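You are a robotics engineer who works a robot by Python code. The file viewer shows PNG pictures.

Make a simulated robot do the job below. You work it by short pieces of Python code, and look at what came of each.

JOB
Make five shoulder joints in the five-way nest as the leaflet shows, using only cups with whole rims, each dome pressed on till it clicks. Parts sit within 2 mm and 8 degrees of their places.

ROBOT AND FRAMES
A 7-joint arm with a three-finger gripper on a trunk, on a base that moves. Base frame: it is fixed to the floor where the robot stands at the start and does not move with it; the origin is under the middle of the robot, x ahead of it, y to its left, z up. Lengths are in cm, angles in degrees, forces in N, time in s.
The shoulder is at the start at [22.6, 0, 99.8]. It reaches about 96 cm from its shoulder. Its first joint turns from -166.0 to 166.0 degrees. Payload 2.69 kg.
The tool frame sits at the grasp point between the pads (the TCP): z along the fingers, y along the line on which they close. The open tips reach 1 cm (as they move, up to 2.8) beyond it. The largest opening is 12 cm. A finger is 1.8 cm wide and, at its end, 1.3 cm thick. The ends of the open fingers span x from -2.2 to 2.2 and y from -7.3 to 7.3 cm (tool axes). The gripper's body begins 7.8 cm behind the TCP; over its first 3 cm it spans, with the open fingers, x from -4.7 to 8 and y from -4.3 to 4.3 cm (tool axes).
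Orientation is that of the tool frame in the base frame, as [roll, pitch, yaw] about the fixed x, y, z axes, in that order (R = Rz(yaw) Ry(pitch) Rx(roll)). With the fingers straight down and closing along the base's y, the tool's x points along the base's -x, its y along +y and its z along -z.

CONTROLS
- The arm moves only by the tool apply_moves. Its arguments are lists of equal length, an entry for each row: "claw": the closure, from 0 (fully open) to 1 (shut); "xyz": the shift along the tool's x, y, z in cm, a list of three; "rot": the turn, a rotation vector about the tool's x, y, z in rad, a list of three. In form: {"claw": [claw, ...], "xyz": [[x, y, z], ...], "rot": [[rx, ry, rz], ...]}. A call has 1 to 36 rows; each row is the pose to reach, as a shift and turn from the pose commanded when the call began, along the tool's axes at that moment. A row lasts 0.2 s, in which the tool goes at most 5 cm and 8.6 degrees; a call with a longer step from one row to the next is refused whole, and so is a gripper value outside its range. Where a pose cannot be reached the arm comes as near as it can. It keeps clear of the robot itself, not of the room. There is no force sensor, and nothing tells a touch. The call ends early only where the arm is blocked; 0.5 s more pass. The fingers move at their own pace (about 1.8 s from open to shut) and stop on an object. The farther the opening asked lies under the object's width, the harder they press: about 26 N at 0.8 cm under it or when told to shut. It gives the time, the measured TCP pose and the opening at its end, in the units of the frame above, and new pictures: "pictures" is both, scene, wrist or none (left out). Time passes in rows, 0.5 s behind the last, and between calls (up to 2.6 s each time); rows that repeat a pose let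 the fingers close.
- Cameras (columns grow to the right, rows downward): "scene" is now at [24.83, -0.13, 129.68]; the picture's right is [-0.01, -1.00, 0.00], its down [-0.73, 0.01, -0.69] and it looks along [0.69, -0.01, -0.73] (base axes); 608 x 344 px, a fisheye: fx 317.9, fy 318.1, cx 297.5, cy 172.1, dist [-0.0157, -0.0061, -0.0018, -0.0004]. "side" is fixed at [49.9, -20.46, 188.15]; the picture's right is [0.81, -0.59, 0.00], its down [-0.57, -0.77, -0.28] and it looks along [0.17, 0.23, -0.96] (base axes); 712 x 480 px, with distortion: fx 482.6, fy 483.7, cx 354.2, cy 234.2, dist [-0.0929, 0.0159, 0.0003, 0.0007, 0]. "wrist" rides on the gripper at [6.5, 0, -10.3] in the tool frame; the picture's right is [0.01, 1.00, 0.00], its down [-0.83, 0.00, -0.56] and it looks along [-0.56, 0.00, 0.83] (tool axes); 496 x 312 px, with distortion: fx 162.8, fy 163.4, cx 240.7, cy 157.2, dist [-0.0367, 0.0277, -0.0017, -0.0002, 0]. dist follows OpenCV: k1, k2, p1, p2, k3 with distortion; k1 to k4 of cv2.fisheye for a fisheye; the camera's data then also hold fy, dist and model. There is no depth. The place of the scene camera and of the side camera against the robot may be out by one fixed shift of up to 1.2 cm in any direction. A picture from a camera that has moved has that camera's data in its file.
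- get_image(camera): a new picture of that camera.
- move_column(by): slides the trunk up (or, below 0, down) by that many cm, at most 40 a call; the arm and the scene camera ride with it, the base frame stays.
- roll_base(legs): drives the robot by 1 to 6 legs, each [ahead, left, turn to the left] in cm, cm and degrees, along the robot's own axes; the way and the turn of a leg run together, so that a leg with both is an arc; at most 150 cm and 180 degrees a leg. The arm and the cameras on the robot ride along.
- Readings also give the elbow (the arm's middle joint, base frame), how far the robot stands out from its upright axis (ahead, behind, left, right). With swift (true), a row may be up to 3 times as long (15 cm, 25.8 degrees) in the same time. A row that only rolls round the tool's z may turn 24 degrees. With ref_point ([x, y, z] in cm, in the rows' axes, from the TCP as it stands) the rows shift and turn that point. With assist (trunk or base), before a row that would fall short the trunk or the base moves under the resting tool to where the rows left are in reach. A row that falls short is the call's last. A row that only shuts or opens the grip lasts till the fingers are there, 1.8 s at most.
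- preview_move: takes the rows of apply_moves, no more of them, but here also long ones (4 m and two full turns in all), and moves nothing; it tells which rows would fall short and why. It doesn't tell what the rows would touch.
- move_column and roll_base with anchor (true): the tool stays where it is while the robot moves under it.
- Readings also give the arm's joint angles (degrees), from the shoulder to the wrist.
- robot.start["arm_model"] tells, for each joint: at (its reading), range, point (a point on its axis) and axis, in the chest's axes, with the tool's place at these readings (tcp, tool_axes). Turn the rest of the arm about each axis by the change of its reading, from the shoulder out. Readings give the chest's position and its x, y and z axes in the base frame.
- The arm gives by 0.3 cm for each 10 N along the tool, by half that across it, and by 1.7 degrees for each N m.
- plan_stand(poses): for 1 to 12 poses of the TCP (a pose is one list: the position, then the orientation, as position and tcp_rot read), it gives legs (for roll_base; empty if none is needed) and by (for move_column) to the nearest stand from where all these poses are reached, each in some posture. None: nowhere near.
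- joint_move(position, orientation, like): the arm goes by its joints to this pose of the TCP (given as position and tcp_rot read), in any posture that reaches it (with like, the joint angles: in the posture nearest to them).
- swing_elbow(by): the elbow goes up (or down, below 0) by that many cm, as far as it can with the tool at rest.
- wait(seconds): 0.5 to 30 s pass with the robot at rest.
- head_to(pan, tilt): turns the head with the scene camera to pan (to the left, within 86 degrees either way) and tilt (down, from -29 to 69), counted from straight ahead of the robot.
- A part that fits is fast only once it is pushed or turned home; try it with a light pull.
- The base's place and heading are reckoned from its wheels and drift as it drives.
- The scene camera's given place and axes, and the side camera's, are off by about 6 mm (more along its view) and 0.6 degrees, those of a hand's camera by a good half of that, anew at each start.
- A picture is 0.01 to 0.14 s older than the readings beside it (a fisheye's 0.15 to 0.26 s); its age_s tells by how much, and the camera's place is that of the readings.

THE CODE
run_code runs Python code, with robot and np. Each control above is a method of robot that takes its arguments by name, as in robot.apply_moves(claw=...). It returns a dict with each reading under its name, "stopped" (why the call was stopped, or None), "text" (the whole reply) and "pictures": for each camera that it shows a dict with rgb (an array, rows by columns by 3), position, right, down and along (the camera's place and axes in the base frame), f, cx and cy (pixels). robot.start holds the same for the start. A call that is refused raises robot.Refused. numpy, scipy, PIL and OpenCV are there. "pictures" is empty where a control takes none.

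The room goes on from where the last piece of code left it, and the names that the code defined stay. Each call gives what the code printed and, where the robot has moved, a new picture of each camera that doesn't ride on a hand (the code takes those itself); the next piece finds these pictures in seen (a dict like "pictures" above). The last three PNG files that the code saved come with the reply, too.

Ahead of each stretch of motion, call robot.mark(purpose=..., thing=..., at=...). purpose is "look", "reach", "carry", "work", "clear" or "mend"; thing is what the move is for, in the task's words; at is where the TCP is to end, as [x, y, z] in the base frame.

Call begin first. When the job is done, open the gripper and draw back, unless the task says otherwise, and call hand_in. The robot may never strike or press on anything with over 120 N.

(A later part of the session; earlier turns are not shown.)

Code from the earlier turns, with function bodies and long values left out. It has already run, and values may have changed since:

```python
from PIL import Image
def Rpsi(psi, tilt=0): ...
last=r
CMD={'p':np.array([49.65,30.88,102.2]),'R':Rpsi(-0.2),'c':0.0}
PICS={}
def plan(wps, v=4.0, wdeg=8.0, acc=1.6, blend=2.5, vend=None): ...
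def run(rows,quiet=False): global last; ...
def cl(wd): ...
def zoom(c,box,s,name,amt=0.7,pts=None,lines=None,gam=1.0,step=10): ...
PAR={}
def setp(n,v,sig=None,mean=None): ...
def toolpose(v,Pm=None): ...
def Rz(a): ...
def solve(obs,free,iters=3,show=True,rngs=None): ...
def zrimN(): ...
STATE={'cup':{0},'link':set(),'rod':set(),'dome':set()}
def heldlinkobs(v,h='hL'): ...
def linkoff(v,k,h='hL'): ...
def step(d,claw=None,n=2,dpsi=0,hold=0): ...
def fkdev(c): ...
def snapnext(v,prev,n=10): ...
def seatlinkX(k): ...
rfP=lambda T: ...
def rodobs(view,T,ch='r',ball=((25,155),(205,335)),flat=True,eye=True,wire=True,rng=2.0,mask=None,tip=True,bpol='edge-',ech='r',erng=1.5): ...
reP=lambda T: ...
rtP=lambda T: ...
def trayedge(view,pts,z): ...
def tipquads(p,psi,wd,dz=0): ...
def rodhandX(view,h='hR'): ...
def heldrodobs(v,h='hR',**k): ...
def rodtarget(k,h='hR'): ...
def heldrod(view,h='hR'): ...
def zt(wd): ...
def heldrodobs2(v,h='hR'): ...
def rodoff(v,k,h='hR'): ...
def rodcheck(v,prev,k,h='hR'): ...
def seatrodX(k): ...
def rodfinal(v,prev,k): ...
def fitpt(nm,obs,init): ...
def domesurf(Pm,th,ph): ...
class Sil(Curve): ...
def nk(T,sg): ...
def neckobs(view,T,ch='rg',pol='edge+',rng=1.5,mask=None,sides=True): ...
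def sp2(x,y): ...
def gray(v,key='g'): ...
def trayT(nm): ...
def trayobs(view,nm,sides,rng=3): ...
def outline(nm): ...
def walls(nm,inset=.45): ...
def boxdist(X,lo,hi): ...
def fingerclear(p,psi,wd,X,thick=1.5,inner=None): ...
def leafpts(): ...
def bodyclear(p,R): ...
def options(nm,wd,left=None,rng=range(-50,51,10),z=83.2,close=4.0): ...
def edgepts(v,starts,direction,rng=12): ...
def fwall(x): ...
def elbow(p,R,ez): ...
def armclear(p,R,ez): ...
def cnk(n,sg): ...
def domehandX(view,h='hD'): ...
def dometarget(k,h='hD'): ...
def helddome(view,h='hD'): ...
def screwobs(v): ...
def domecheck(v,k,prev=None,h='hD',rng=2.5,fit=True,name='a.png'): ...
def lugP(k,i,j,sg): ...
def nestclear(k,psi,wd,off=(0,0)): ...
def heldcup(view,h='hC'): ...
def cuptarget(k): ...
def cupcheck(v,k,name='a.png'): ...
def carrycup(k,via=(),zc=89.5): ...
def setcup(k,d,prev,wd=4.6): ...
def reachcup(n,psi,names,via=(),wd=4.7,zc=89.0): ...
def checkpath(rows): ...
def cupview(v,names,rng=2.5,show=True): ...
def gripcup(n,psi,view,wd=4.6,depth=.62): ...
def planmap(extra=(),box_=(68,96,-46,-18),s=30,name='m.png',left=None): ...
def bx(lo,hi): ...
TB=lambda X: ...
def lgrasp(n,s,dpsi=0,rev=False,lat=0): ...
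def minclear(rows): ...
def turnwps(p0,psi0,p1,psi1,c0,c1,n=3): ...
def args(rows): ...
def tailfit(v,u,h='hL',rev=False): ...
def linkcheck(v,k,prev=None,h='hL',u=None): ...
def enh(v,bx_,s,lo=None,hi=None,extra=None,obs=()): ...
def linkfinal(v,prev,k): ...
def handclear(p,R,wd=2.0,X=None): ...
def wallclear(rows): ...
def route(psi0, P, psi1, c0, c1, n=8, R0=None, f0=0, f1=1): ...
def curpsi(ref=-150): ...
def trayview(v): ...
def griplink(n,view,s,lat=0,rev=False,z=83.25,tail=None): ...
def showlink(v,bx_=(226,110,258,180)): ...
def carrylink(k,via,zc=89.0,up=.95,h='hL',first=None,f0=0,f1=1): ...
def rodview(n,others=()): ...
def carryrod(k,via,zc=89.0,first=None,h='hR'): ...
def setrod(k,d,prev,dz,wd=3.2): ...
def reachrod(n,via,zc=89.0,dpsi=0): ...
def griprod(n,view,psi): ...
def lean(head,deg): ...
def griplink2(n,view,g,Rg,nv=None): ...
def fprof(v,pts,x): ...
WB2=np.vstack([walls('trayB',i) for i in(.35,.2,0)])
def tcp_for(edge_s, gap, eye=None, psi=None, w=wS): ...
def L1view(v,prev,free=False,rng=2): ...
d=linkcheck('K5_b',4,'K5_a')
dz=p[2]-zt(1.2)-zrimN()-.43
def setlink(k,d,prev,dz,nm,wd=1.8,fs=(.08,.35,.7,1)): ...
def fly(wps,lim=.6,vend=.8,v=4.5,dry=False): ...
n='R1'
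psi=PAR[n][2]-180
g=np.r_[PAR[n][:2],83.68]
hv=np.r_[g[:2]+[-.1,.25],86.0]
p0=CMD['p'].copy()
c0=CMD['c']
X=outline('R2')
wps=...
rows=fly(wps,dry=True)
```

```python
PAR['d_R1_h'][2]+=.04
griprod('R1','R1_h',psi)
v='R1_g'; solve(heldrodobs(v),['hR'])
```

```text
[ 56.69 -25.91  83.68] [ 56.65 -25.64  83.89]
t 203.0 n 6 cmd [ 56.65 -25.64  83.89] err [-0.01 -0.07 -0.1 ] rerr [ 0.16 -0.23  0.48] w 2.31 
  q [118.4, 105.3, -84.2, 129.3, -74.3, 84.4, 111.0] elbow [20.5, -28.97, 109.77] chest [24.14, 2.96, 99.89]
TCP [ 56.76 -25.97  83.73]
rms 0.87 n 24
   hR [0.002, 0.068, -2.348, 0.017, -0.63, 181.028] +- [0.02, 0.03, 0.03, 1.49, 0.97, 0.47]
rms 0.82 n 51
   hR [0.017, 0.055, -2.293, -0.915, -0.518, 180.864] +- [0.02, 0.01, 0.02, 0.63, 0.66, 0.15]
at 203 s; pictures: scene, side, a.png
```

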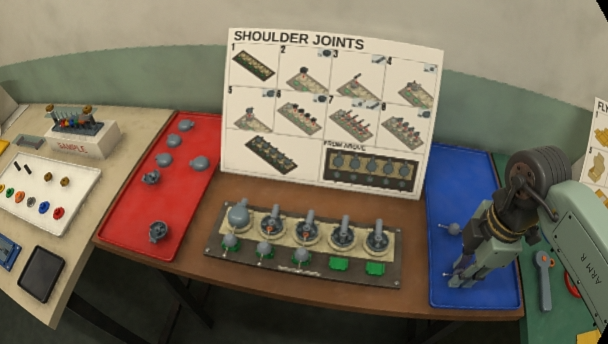

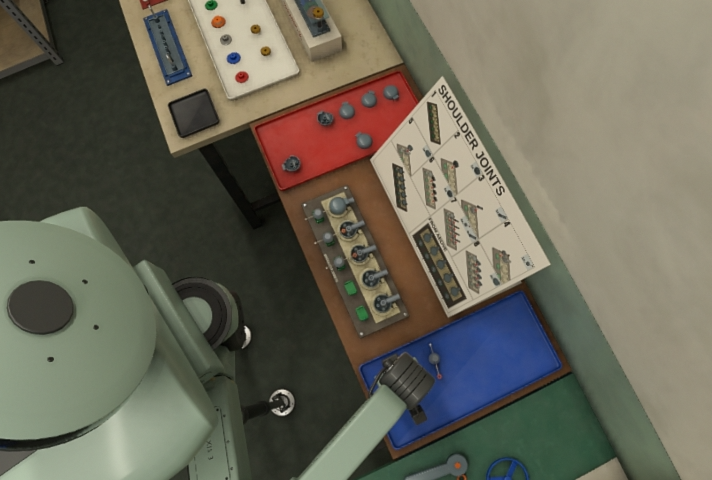

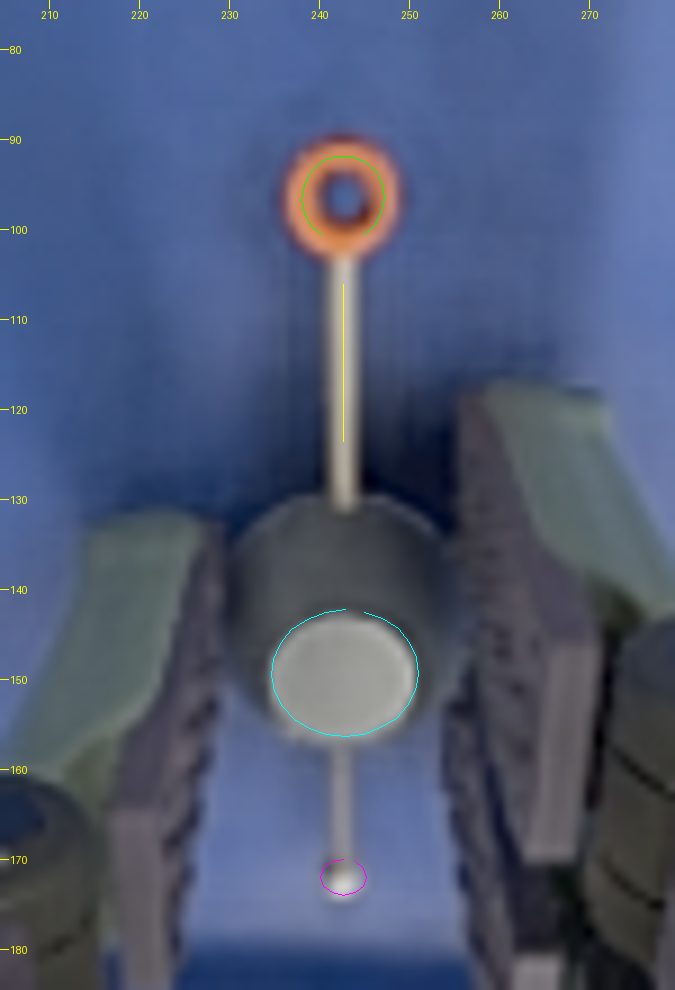

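```python
d,db=carryrod(3,[(58.5,-14)],zc=88.3)
```

```text
[60.67 -4.4  86.16] -192.97206688599508
{'body': 17.2, 'back': 19.1, 'cam': 14.9, 'fing': 15.2, 'wrist': 20.4, 'drum': 23.8, 'arm': 25.0, 'bw': 29.9}
16 every row is in reach
t 206.8 n 16 cmd [60.65 -4.31 86.16] err [ 0.06 -0.12 -0.  ] rerr [ 0.1  -0.02  0.07] w 2.31 
  q [90.4, 103.7, -73.3, 143.5, -68.6, 88.6, 67.6] elbow [36.89, -31.62, 109.35] chest [24.08, 2.93, 99.66]
rms 0.63 n 196
   d_Q4_a [0.073, -0.183, -0.046, 0.137, 0.598, 0.189] +- [0.01, 0.01, 0.01, 0.06, 0.12, 0.03]
rms 1.25 n 37
   hR [0.024, 0.028, -2.293, 0.126, -0.182, 180.759] +- [0.02, 0.02, 0.02, 1.02, 0.66, 0.28]
pin top - eye centre (base) [-0.03  0.06 -0.42]  nest axes [-0.04  0.05 -0.42]  ball place - ball [ 0.    0.13 -0.9 ]
at 207 s; pictures: scene, side, a.png
```

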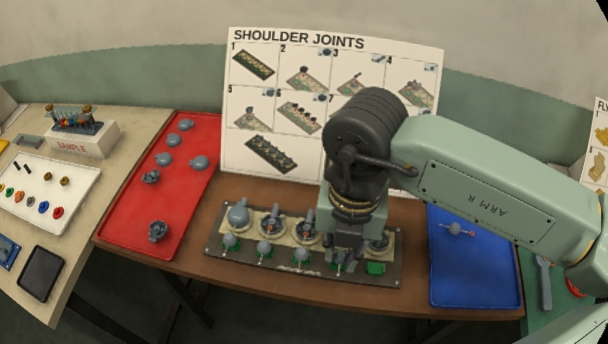

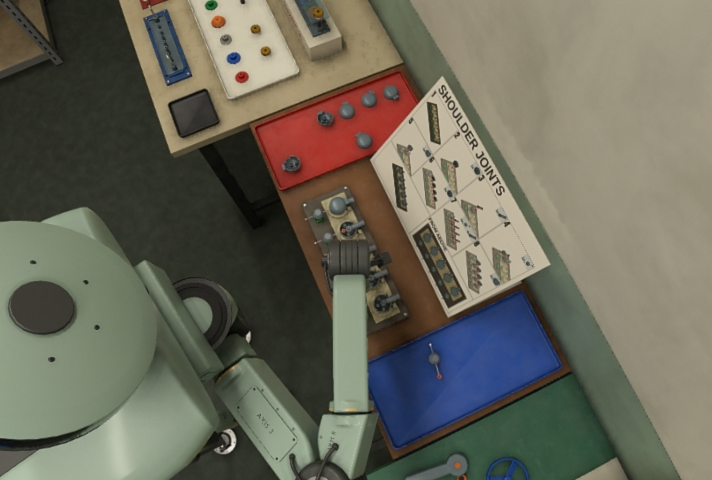

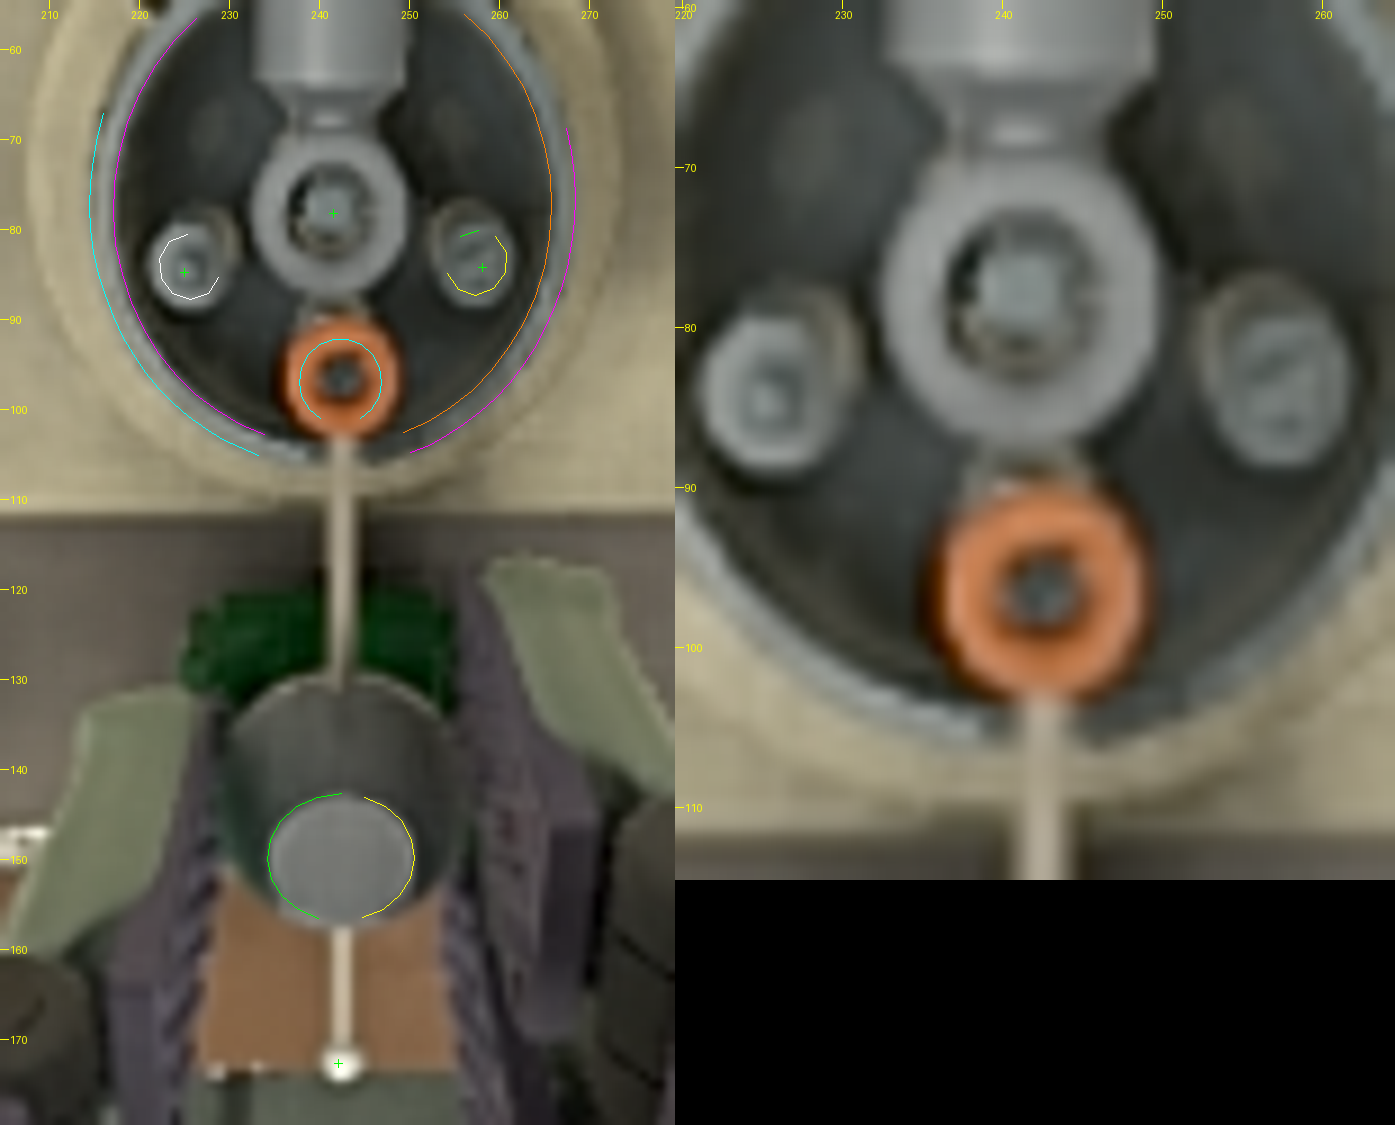

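```python
step(np.r_[.5*d[0],.8*d[1],-.22]+Rz(PAR['nest'][2])@np.array([0,.05,0]),n=2,dpsi=-.75)
d,db=rodcheck('Q4_b','Q4_a',3)
assert np.hypot(*d[:2])<.085
setrod(3,d*[.6,.7,1],'Q4_b',-db[2]-.15)
```

```text
t 207.5 n 2 cmd [60.65 -4.22 85.94] err [ 0.02  0.07 -0.11] rerr [ 0.   -0.    0.32] w 2.31 
  q [90.1, 103.8, -73.6, 143.7, -68.7, 88.3, 68.5] elbow [37.05, -31.84, 109.2] chest [24.09, 2.93, 99.66]
rms 0.59 n 200
   d_Q4_b [0.093, -0.108, 0.018, 0.195, 0.75, 0.423] +- [0.01, 0.01, 0.01, 0.05, 0.09, 0.03]
rms 1.31 n 37
   hR [0.024, 0.029, -2.296, 0.106, -0.176, 180.743] +- [0.02, 0.02, 0.02, 1.02, 0.66, 0.28]
pin top - eye centre (base) [-0.03 -0.08 -0.25]  nest axes [-0.01 -0.09 -0.25]  ball place - ball [ 0.03 -0.04 -0.75]
Traceback (most recent call last):
  File "code148", line 3, in <module>
    assert np.hypot(*d[:2])<.085
           ^^^^^^^^^^^^^^^^^^^^^
AssertionError
at 208 s; pictures: scene, side, a.png
```

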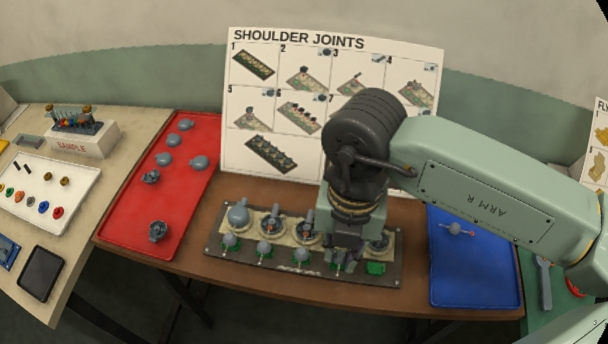

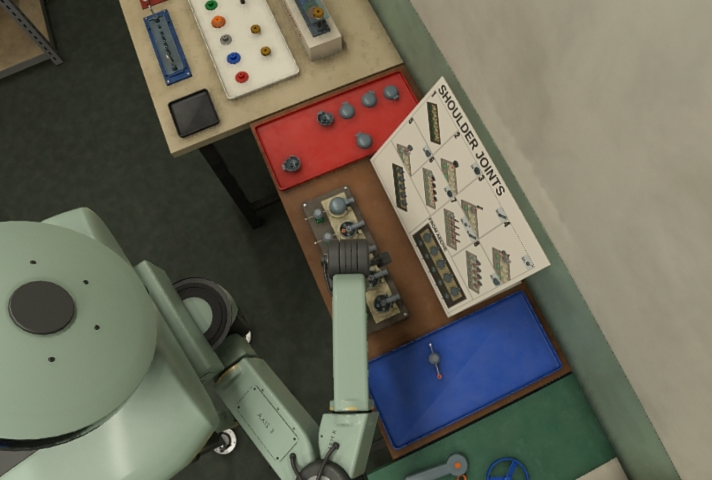

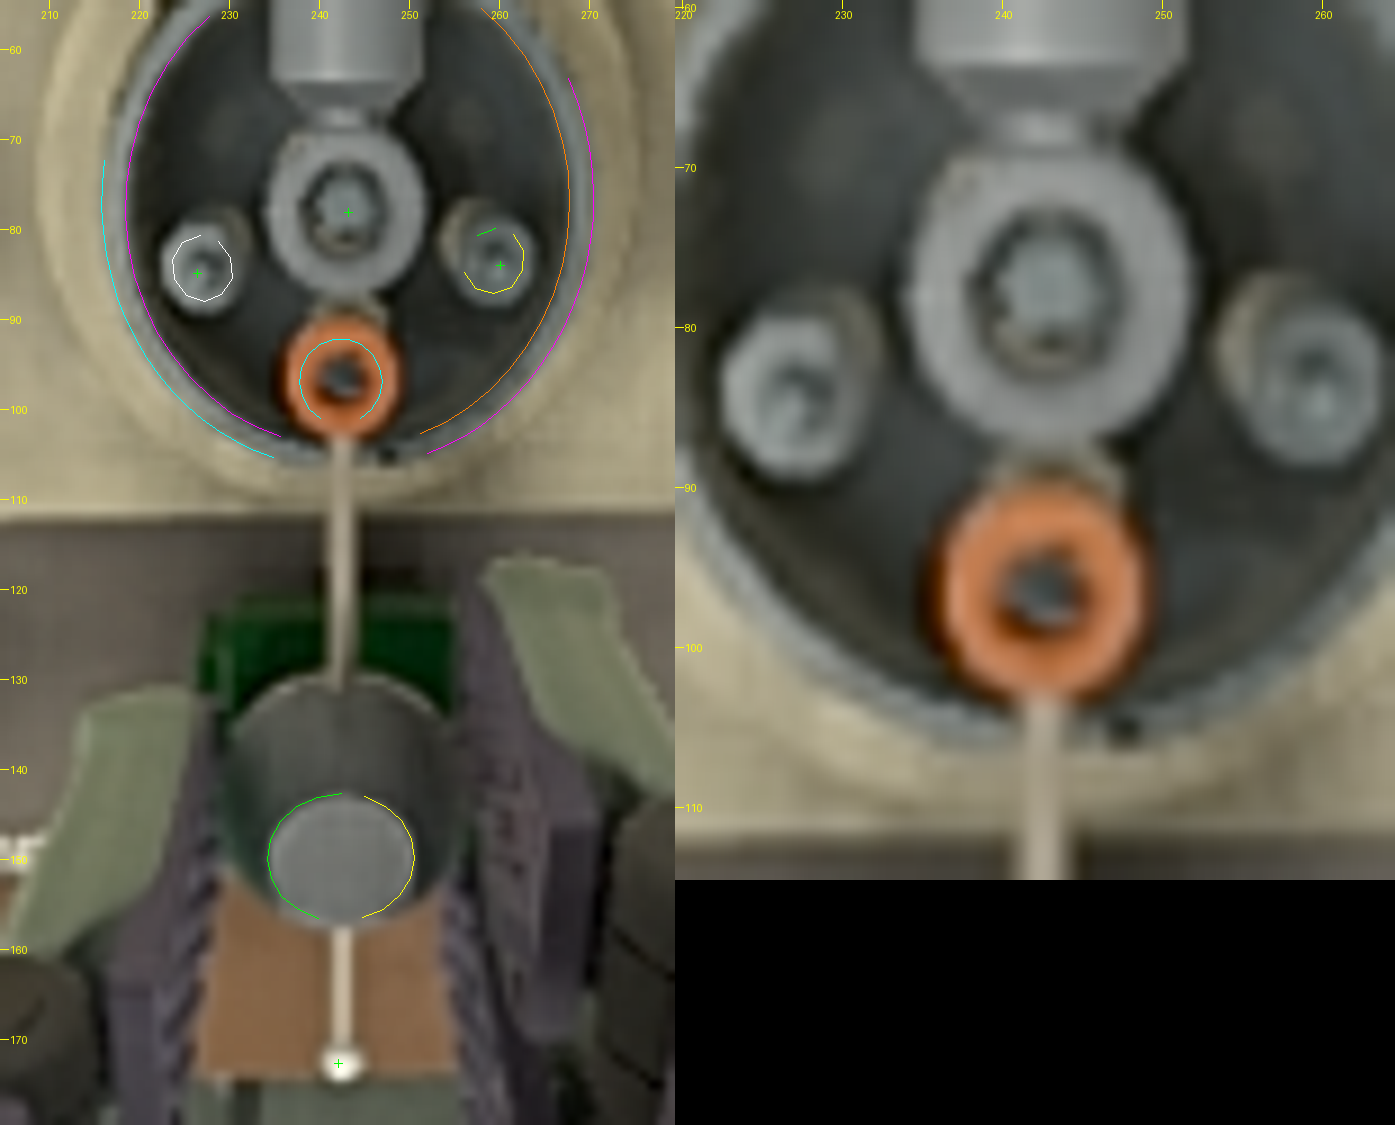

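```python
setrod(3,d*[.5,.6,1],'Q4_b',.58)
```

```text
t 208.4 n 3 cmd [60.63 -4.26 85.36] err [ 0.12  0.05 -0.02] rerr [ 0.   -0.    0.32] w 2.31 
  q [90.2, 103.4, -74.7, 144.0, -69.9, 87.9, 68.4] elbow [37.23, -31.84, 109.37] chest [24.09, 2.93, 99.66]
rms 0.53 n 201
   d_Q4_c [0.112, -0.154, -0.038, 0.163, 0.74, 0.435] +- [0.01, 0.0, 0.01, 0.04, 0.08, 0.03]
rms 1.17 n 37
   hR [0.031, 0.027, -2.296, 0.094, -0.204, 180.705] +- [0.02, 0.02, 0.02, 1.02, 0.66, 0.28]
pin top - eye centre (base) [-0.03  0.01  0.38]  nest axes [-0.03  0.01  0.38]  ball place - ball [ 0.01  0.06 -0.11]
t 209.0 n 1 cmd [60.63 -4.26 85.36] err [ 0.12  0.05 -0.01] rerr [-0.02 -0.1   0.02] w 3.19 
  q [90.2, 103.5, -74.7, 144.0, -69.8, 87.8, 68.8] elbow [37.23, -31.84, 109.37] chest [24.09, 2.93, 99.66]
rms 0.68 n 199
   d_Q4_o [0.099, -0.19, -0.023, 0.348, 0.689, 0.051] +- [0.01, 0.01, 0.01, 0.08, 0.1, 0.03]
   seat3 [-0.048, -0.094, 0.005, -0.419, 0.411, 0.564] +- [0.01, 0.01, 0.02, 0.77, 0.76, 0.49]
rms 1.32 n 87
   sr3 [0.027, -0.061, 0.171, 1.177, 0.84, -0.916] +- [0.02, 0.02, 0.04, 1.29, 0.86, 0.34]
   sl3 [0.018, 0.012, 0.256, 0.386, -7.197, -1.58] +- [0.01, 0.01, 0.08, 2.5, 1.69, 0.16]
at 209 s; pictures: scene, side, c.png, a.png
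```

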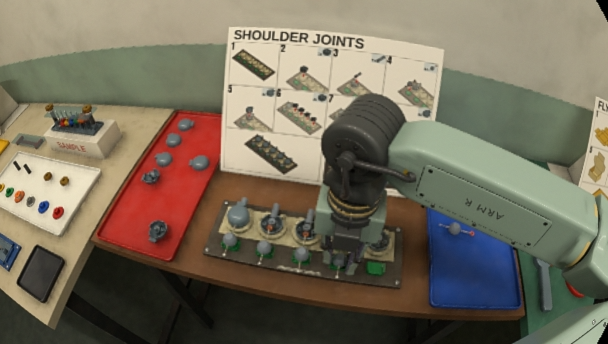

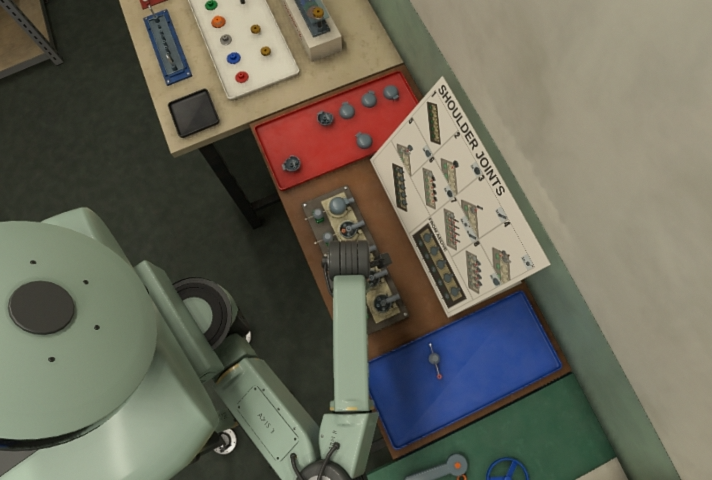

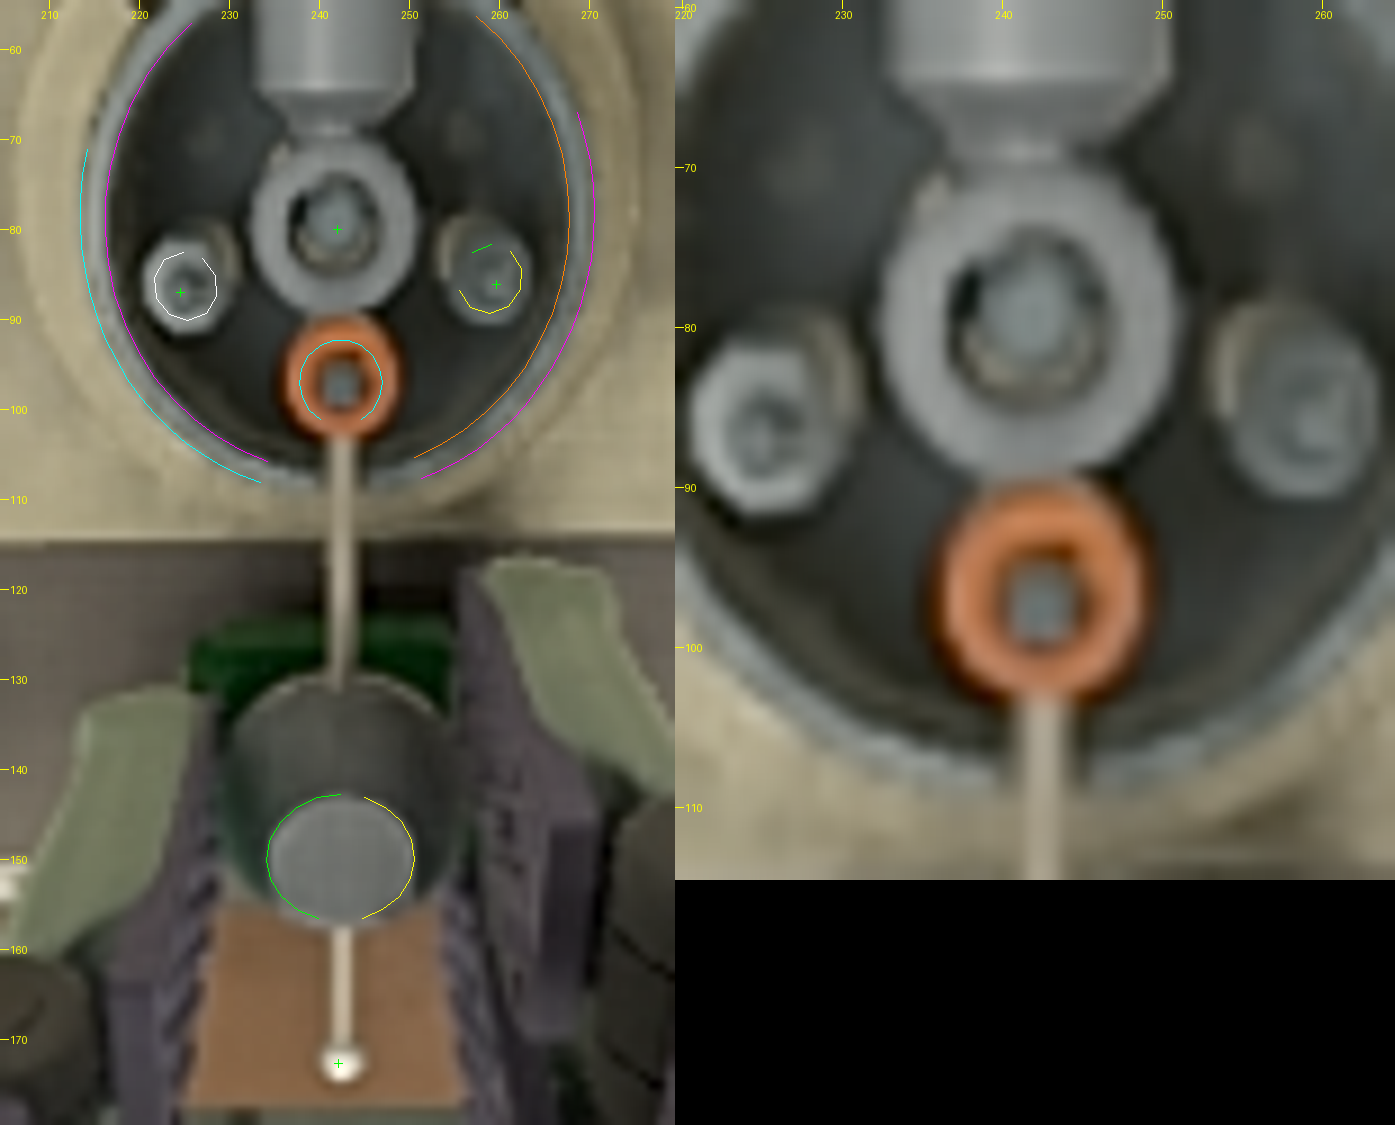

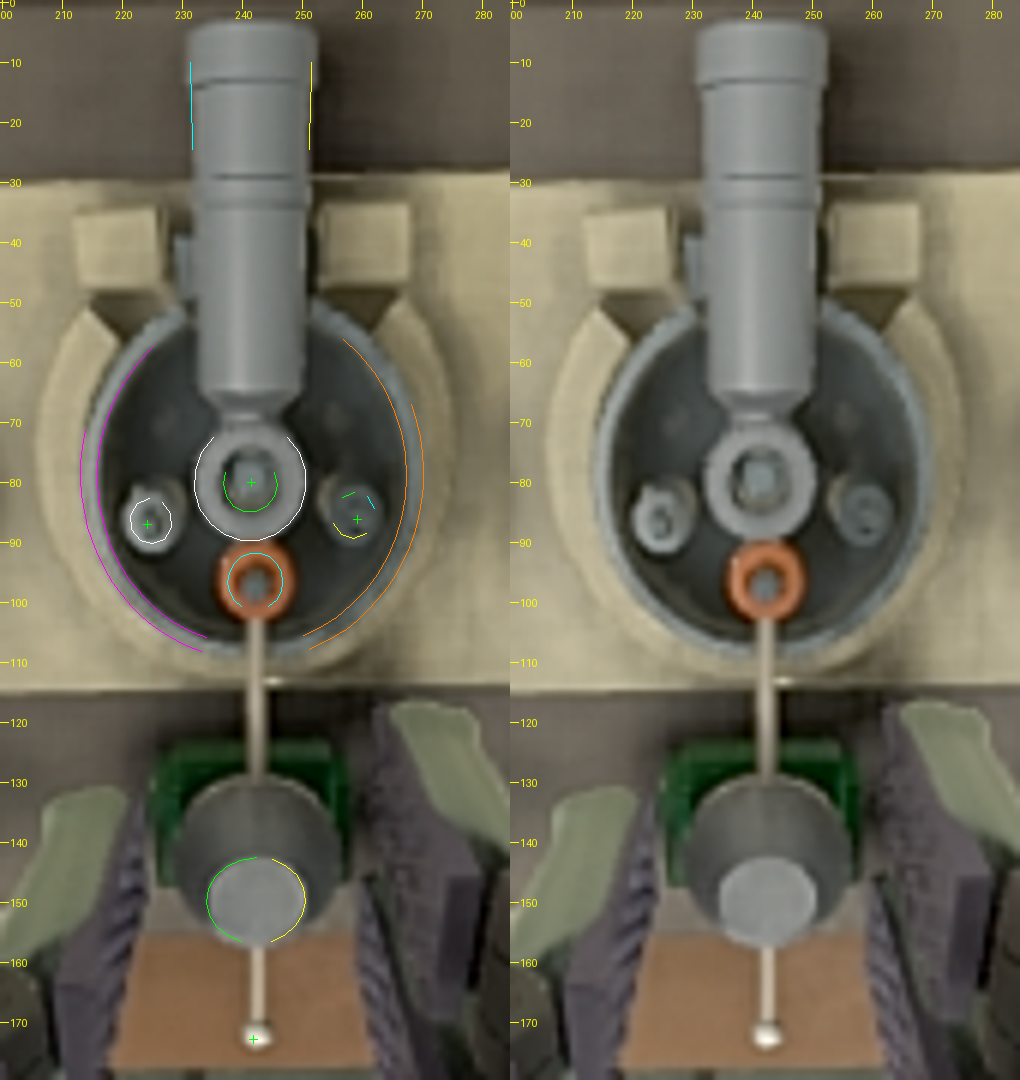

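```python
n='R2'; psi=PAR[n][2]-180; g=np.r_[PAR[n][:2],83.68]; hv=np.r_[g[:2]+[-.08,.28],86.0]; p0=CMD['p'].copy(); c0=CMD['c']; print(psi,fingerclear(g,psi,3.2,WB2,1.35))
wps=route(curpsi(-175),[[p0[0],p0[1],88.4],[63,-16,88.8],[hv[0],hv[1],88.0]],psi,c0,c0)+[(hv,Rpsi(psi),c0)]
robot.mark(purpose='reach',thing='ball rod',at=[float(x) for x in g]); fly(wps)
rodview('R2'); zoom(PICS['R2_h'],(248,100,496,312),6,'b.png',gam=.8)
```

```text
-292.3912693830183 2.3855386023395324
{'body': 9.4, 'back': 10.7, 'cam': 13.7, 'fing': 7.6, 'wrist': 13.0, 'drum': 16.3, 'arm': 17.5, 'bw': 23.1}
17 every row is in reach
t 212.7 n 17 cmd [ 66.17 -27.46  86.  ] err [0.11 0.12 0.02] rerr [ 0.32 -0.02  0.09] w 3.19 
  q [101.9, 106.6, -86.0, 113.6, -72.9, 86.9, 124.0] elbow [30.08, -31.36, 110.2] chest [24.09, 2.98, 99.82]
[ 0.16 -0.24 -0.24  0.03  0.07 -0.04]
rms 1.15 n 68
   d_R2_h [0.154, -0.267, -0.179, 0.192, -0.129, -0.054] +- [0.04, 0.04, 0.04, 0.24, 0.24, 0.25]
   R2 [66.249, -27.739, -111.851] +- [0.04, 0.04, 0.29]
at 213 s; pictures: scene, side, a.png, b.png
```

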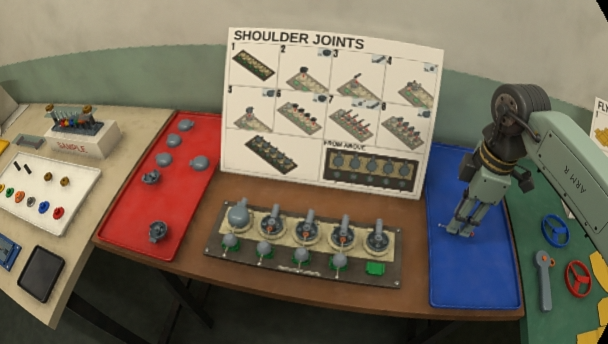

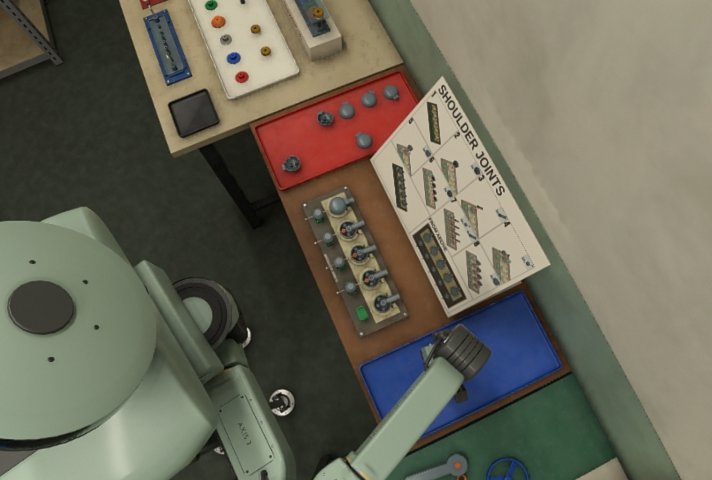

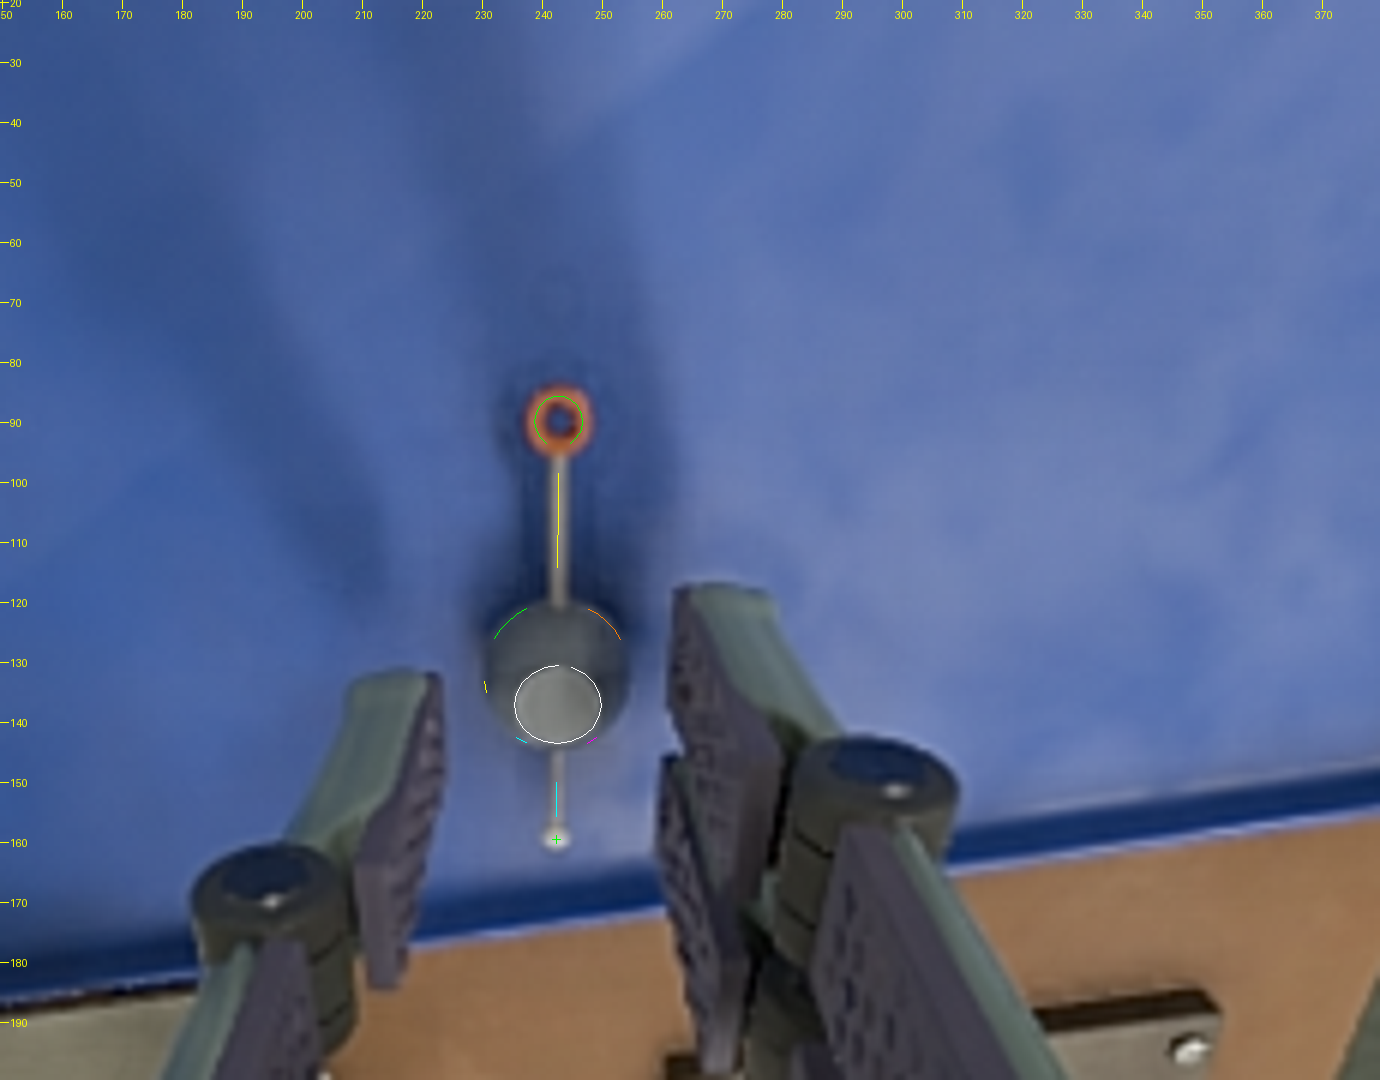

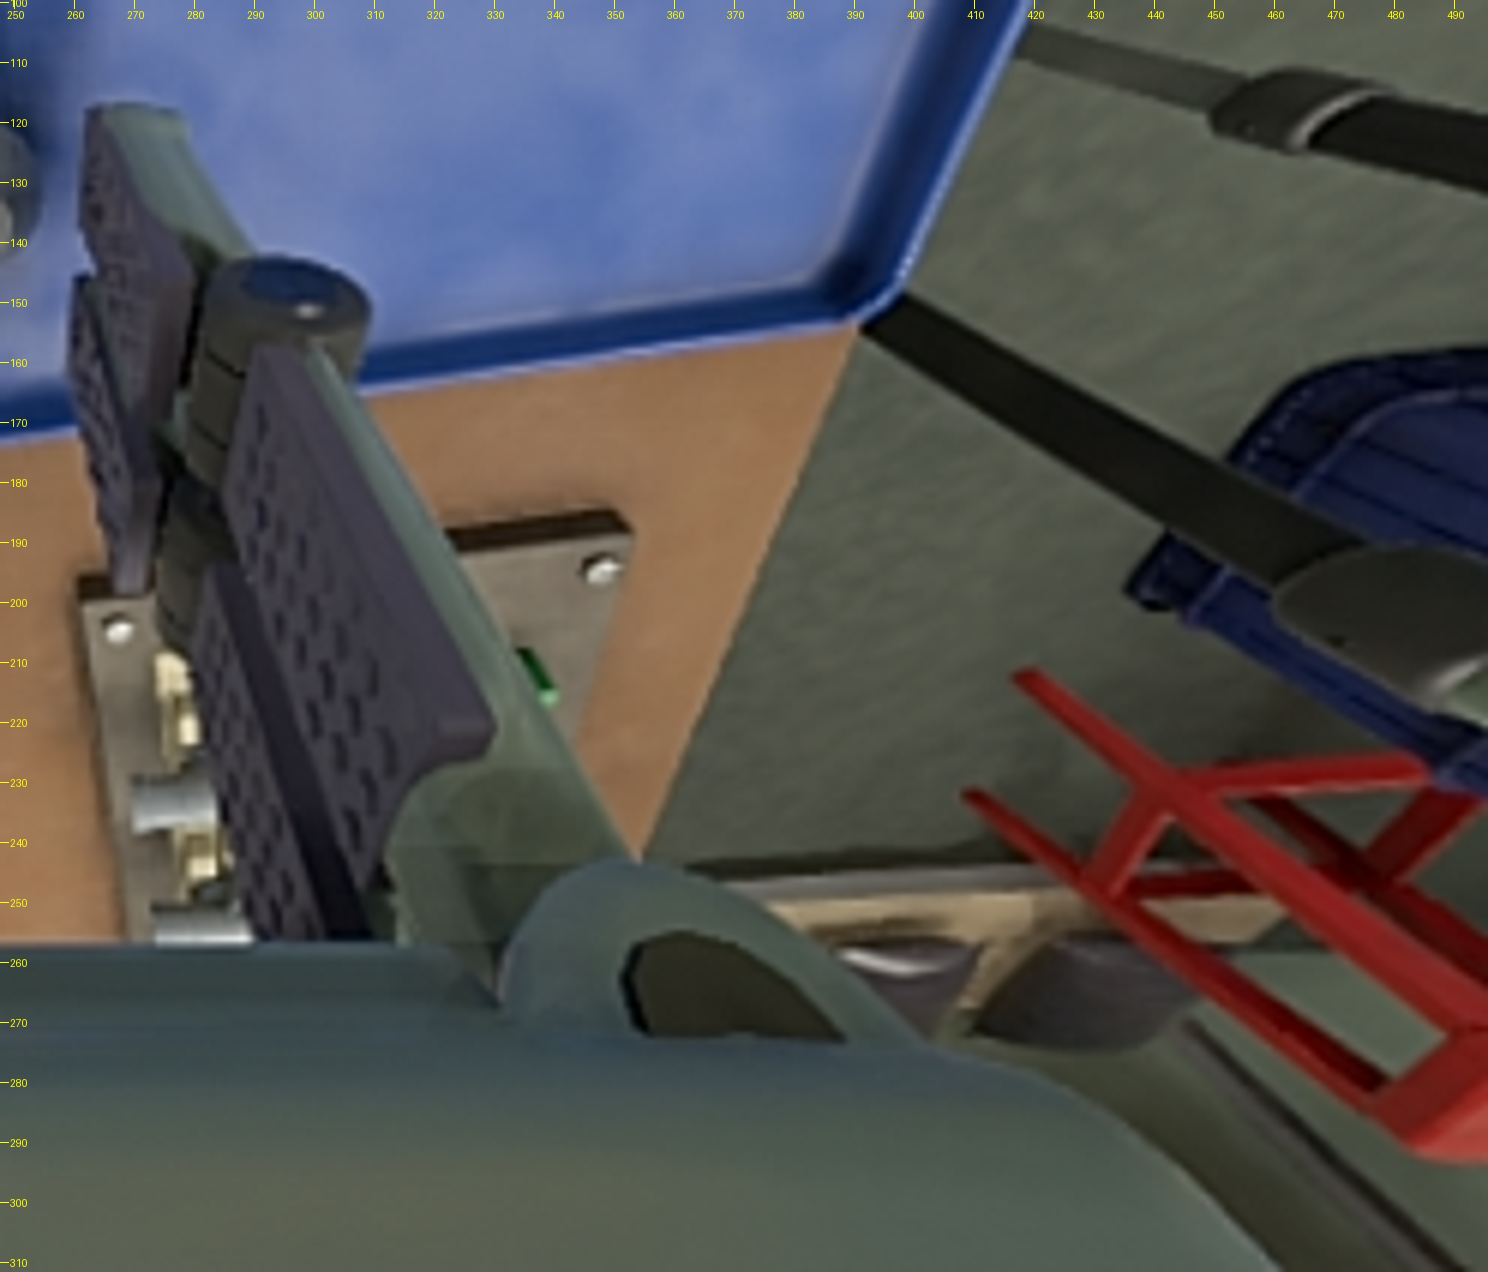

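```python
griprod('R2','R2_h',psi)
v='R2_g'; solve(heldrodobs(v),['hR']); Image.open('a.png').save('b.png')
assert 2.2<last['width']<2.45 and abs(PAR['hR'][4])<2.5
d,db=carryrod(4,[(62,-18)],zc=88.3)
```

```text
[ 66.25 -27.74  83.68] [ 66.09 -27.47  83.86]
t 215.1 n 6 cmd [ 66.09 -27.47  83.86] err [0.09 0.07 0.09] rerr [0.22 0.02 0.04] w 2.33 
  q [102.0, 105.3, -88.2, 114.7, -75.0, 85.2, 124.5] elbow [30.16, -31.65, 109.45] chest [24.09, 2.99, 99.82]
TCP [ 66.13 -27.71  83.71]
rms 0.91 n 24
   hR [-0.002, 0.068, -2.33, -0.013, -0.588, 180.929] +- [0.02, 0.03, 0.03, 1.49, 0.97, 0.47]
rms 0.94 n 49
   hR [0.006, 0.062, -2.312, -0.964, -0.417, 180.835] +- [0.02, 0.01, 0.02, 0.63, 0.66, 0.14]
[ 59.46 -10.39  86.18] -192.94284652199778
{'body': 8.9, 'back': 10.1, 'cam': 13.1, 'fing': 7.7, 'wrist': 12.5, 'drum': 15.7, 'arm': 16.9, 'bw': 23.2}
18 every row is in reach
t 219.3 n 18 cmd [ 59.44 -10.3   86.18] err [-0.04  0.05 -0.  ] rerr [ 0.17 -0.14 -0.26] w 2.33 
  q [100.1, 98.3, -72.6, 141.8, -71.1, 93.9, 56.6] elbow [31.22, -32.59, 106.11] chest [24.12, 2.94, 99.69]
rms 0.71 n 182
   d_Q5_a [0.121, -0.167, -0.058, 0.222, 1.007, -0.02] +- [0.01, 0.01, 0.02, 0.1, 0.15, 0.04]
rms 0.81 n 37
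   hR [0.016, 0.031, -2.324, 0.813, -0.146, 180.655] +- [0.02, 0.02, 0.02, 1.01, 0.65, 0.27]
pin top - eye centre (base) [-0.06  0.05 -0.37]  nest axes [-0.07  0.03 -0.37]  ball place - ball [-0.1   0.   -0.88]
at 219 s; pictures: scene, side, b.png, a.png
```

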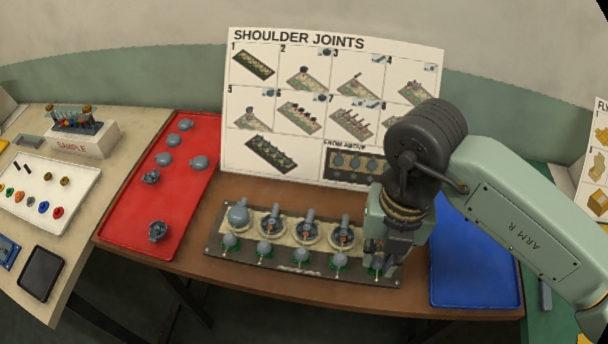

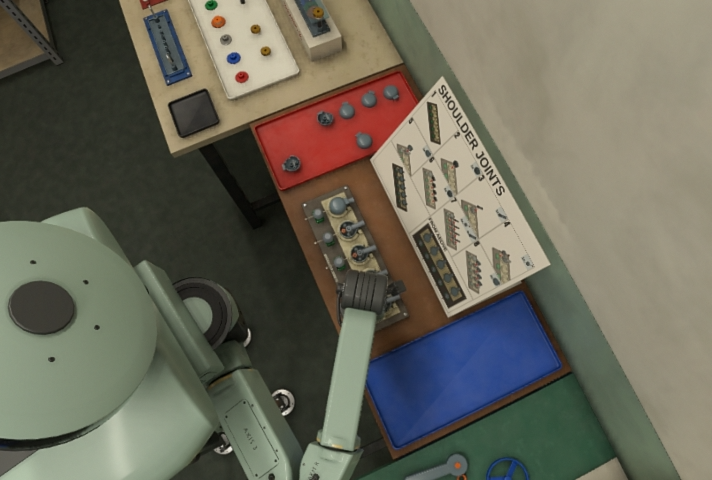

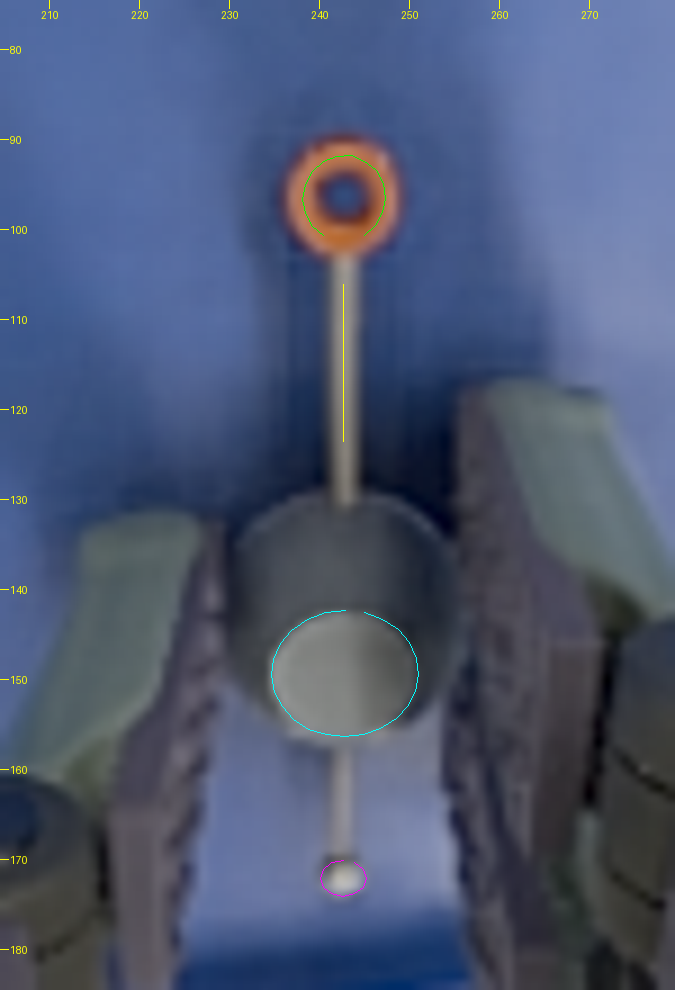

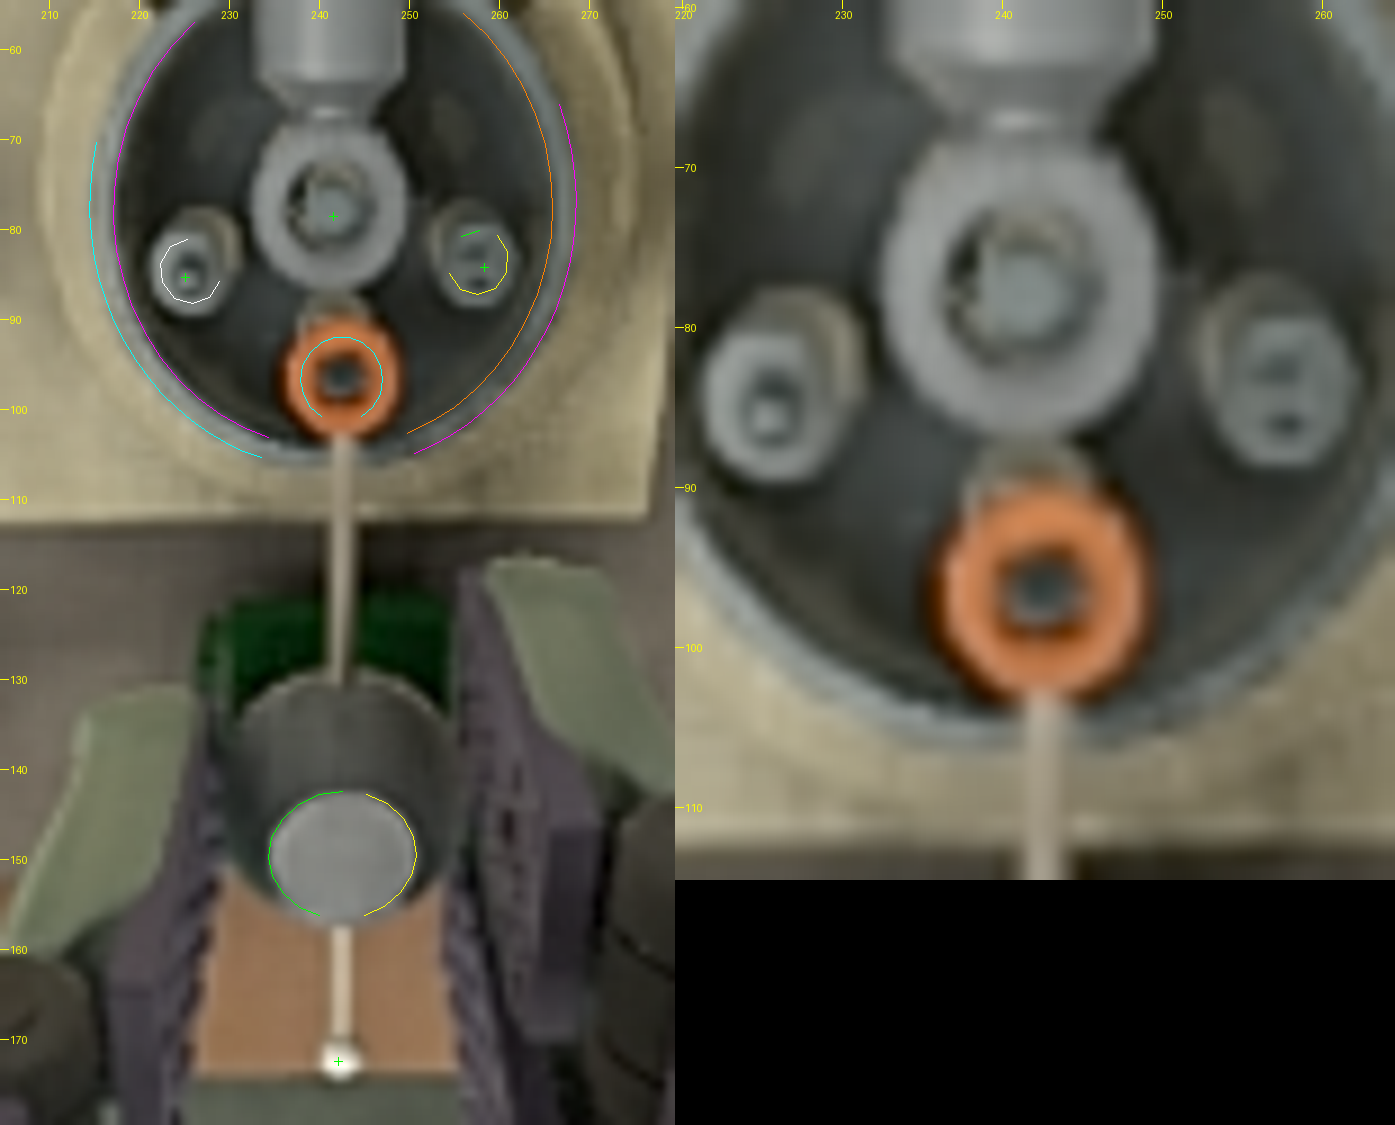

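```python
def setrod(k,d,prev,dz,wd=3.2,fs=(.12,.4,.75,1)):
    p=CMD['p']+[d[0],d[1],0]; R=CMD['R']; cg=CMD['c']; nm='Q%d'%(k+1)
    run([(p+[0,0,-dz*f],R,cg) for f in fs])
    h0=PAR['hR'].copy(); d,db=rodcheck(nm+'_c',prev,k); Image.open('a.png').save('c.png')
    assert np.hypot(*d[:2])<.12 and d[2]>.25 and abs(PAR['hR'][4]-h0[4])<2
    robot.mark(purpose='clear',thing='ball rod',at=[float(x) for x in CMD['p']])
    run([(CMD['p'],CMD['R'],cl(wd))]); STATE['rod'].add(k)
    setp('sr%d'%k,[0,0,.1,0,0,0],[.15,.15,.15,3,3,3]); rodfinal(nm+'_o',nm+'_c',k)
setrod(4,d*[.7,.6,1],'Q5_a',.75)
```

```text
t 220.4 n 4 cmd [ 59.39 -10.27  85.43] err [-0.01 -0.05  0.11] rerr [ 0.17 -0.14 -0.36] w 2.33 
  q [100.1, 98.0, -73.8, 142.2, -72.3, 93.4, 56.7] elbow [31.24, -32.35, 105.75] chest [24.12, 2.93, 99.69]
rms 0.82 n 178
   d_Q5_c [0.16, -0.183, -0.01, 0.005, 0.959, -0.076] +- [0.01, 0.01, 0.01, 0.07, 0.1, 0.04]
rms 0.88 n 37
   hR [0.023, 0.036, -2.313, 0.574, -0.018, 180.732] +- [0.02, 0.02, 0.02, 1.0, 0.65, 0.27]
pin top - eye centre (base) [-0.05  0.05  0.33]  nest axes [-0.06  0.03  0.33]  ball place - ball [-0.09  0.   -0.19]
t 221.2 n 1 cmd [ 59.39 -10.27  85.43] err [-0.02 -0.04  0.12] rerr [ 0.1  -0.02  0.04] w 3.21 
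  q [100.1, 97.9, -73.8, 142.2, -72.3, 93.4, 56.4] elbow [31.09, -32.64, 105.55] chest [24.12, 2.94, 99.69]
rms 0.7 n 186
   d_Q5_o [0.159, -0.185, -0.002, 0.041, 0.928, 0.2] +- [0.01, 0.01, 0.02, 0.1, 0.1, 0.05]
   seat4 [0.049, 0.033, 0.022, -0.364, 0.455, 1.279] +- [0.01, 0.01, 0.02, 0.74, 0.73, 0.49]
rms 1.17 n 86
   sr4 [0.09, 0.048, 0.342, 1.752, 5.041, -0.595] +- [0.02, 0.04, 0.04, 2.05, 1.38, 0.64]
   sl4 [0.051, 0.026, 0.178, -0.124, -5.522, -1.537] +- [0.01, 0.01, 0.08, 2.56, 1.77, 0.18]
at 221 s; pictures: scene, side, c.png, a.png
```

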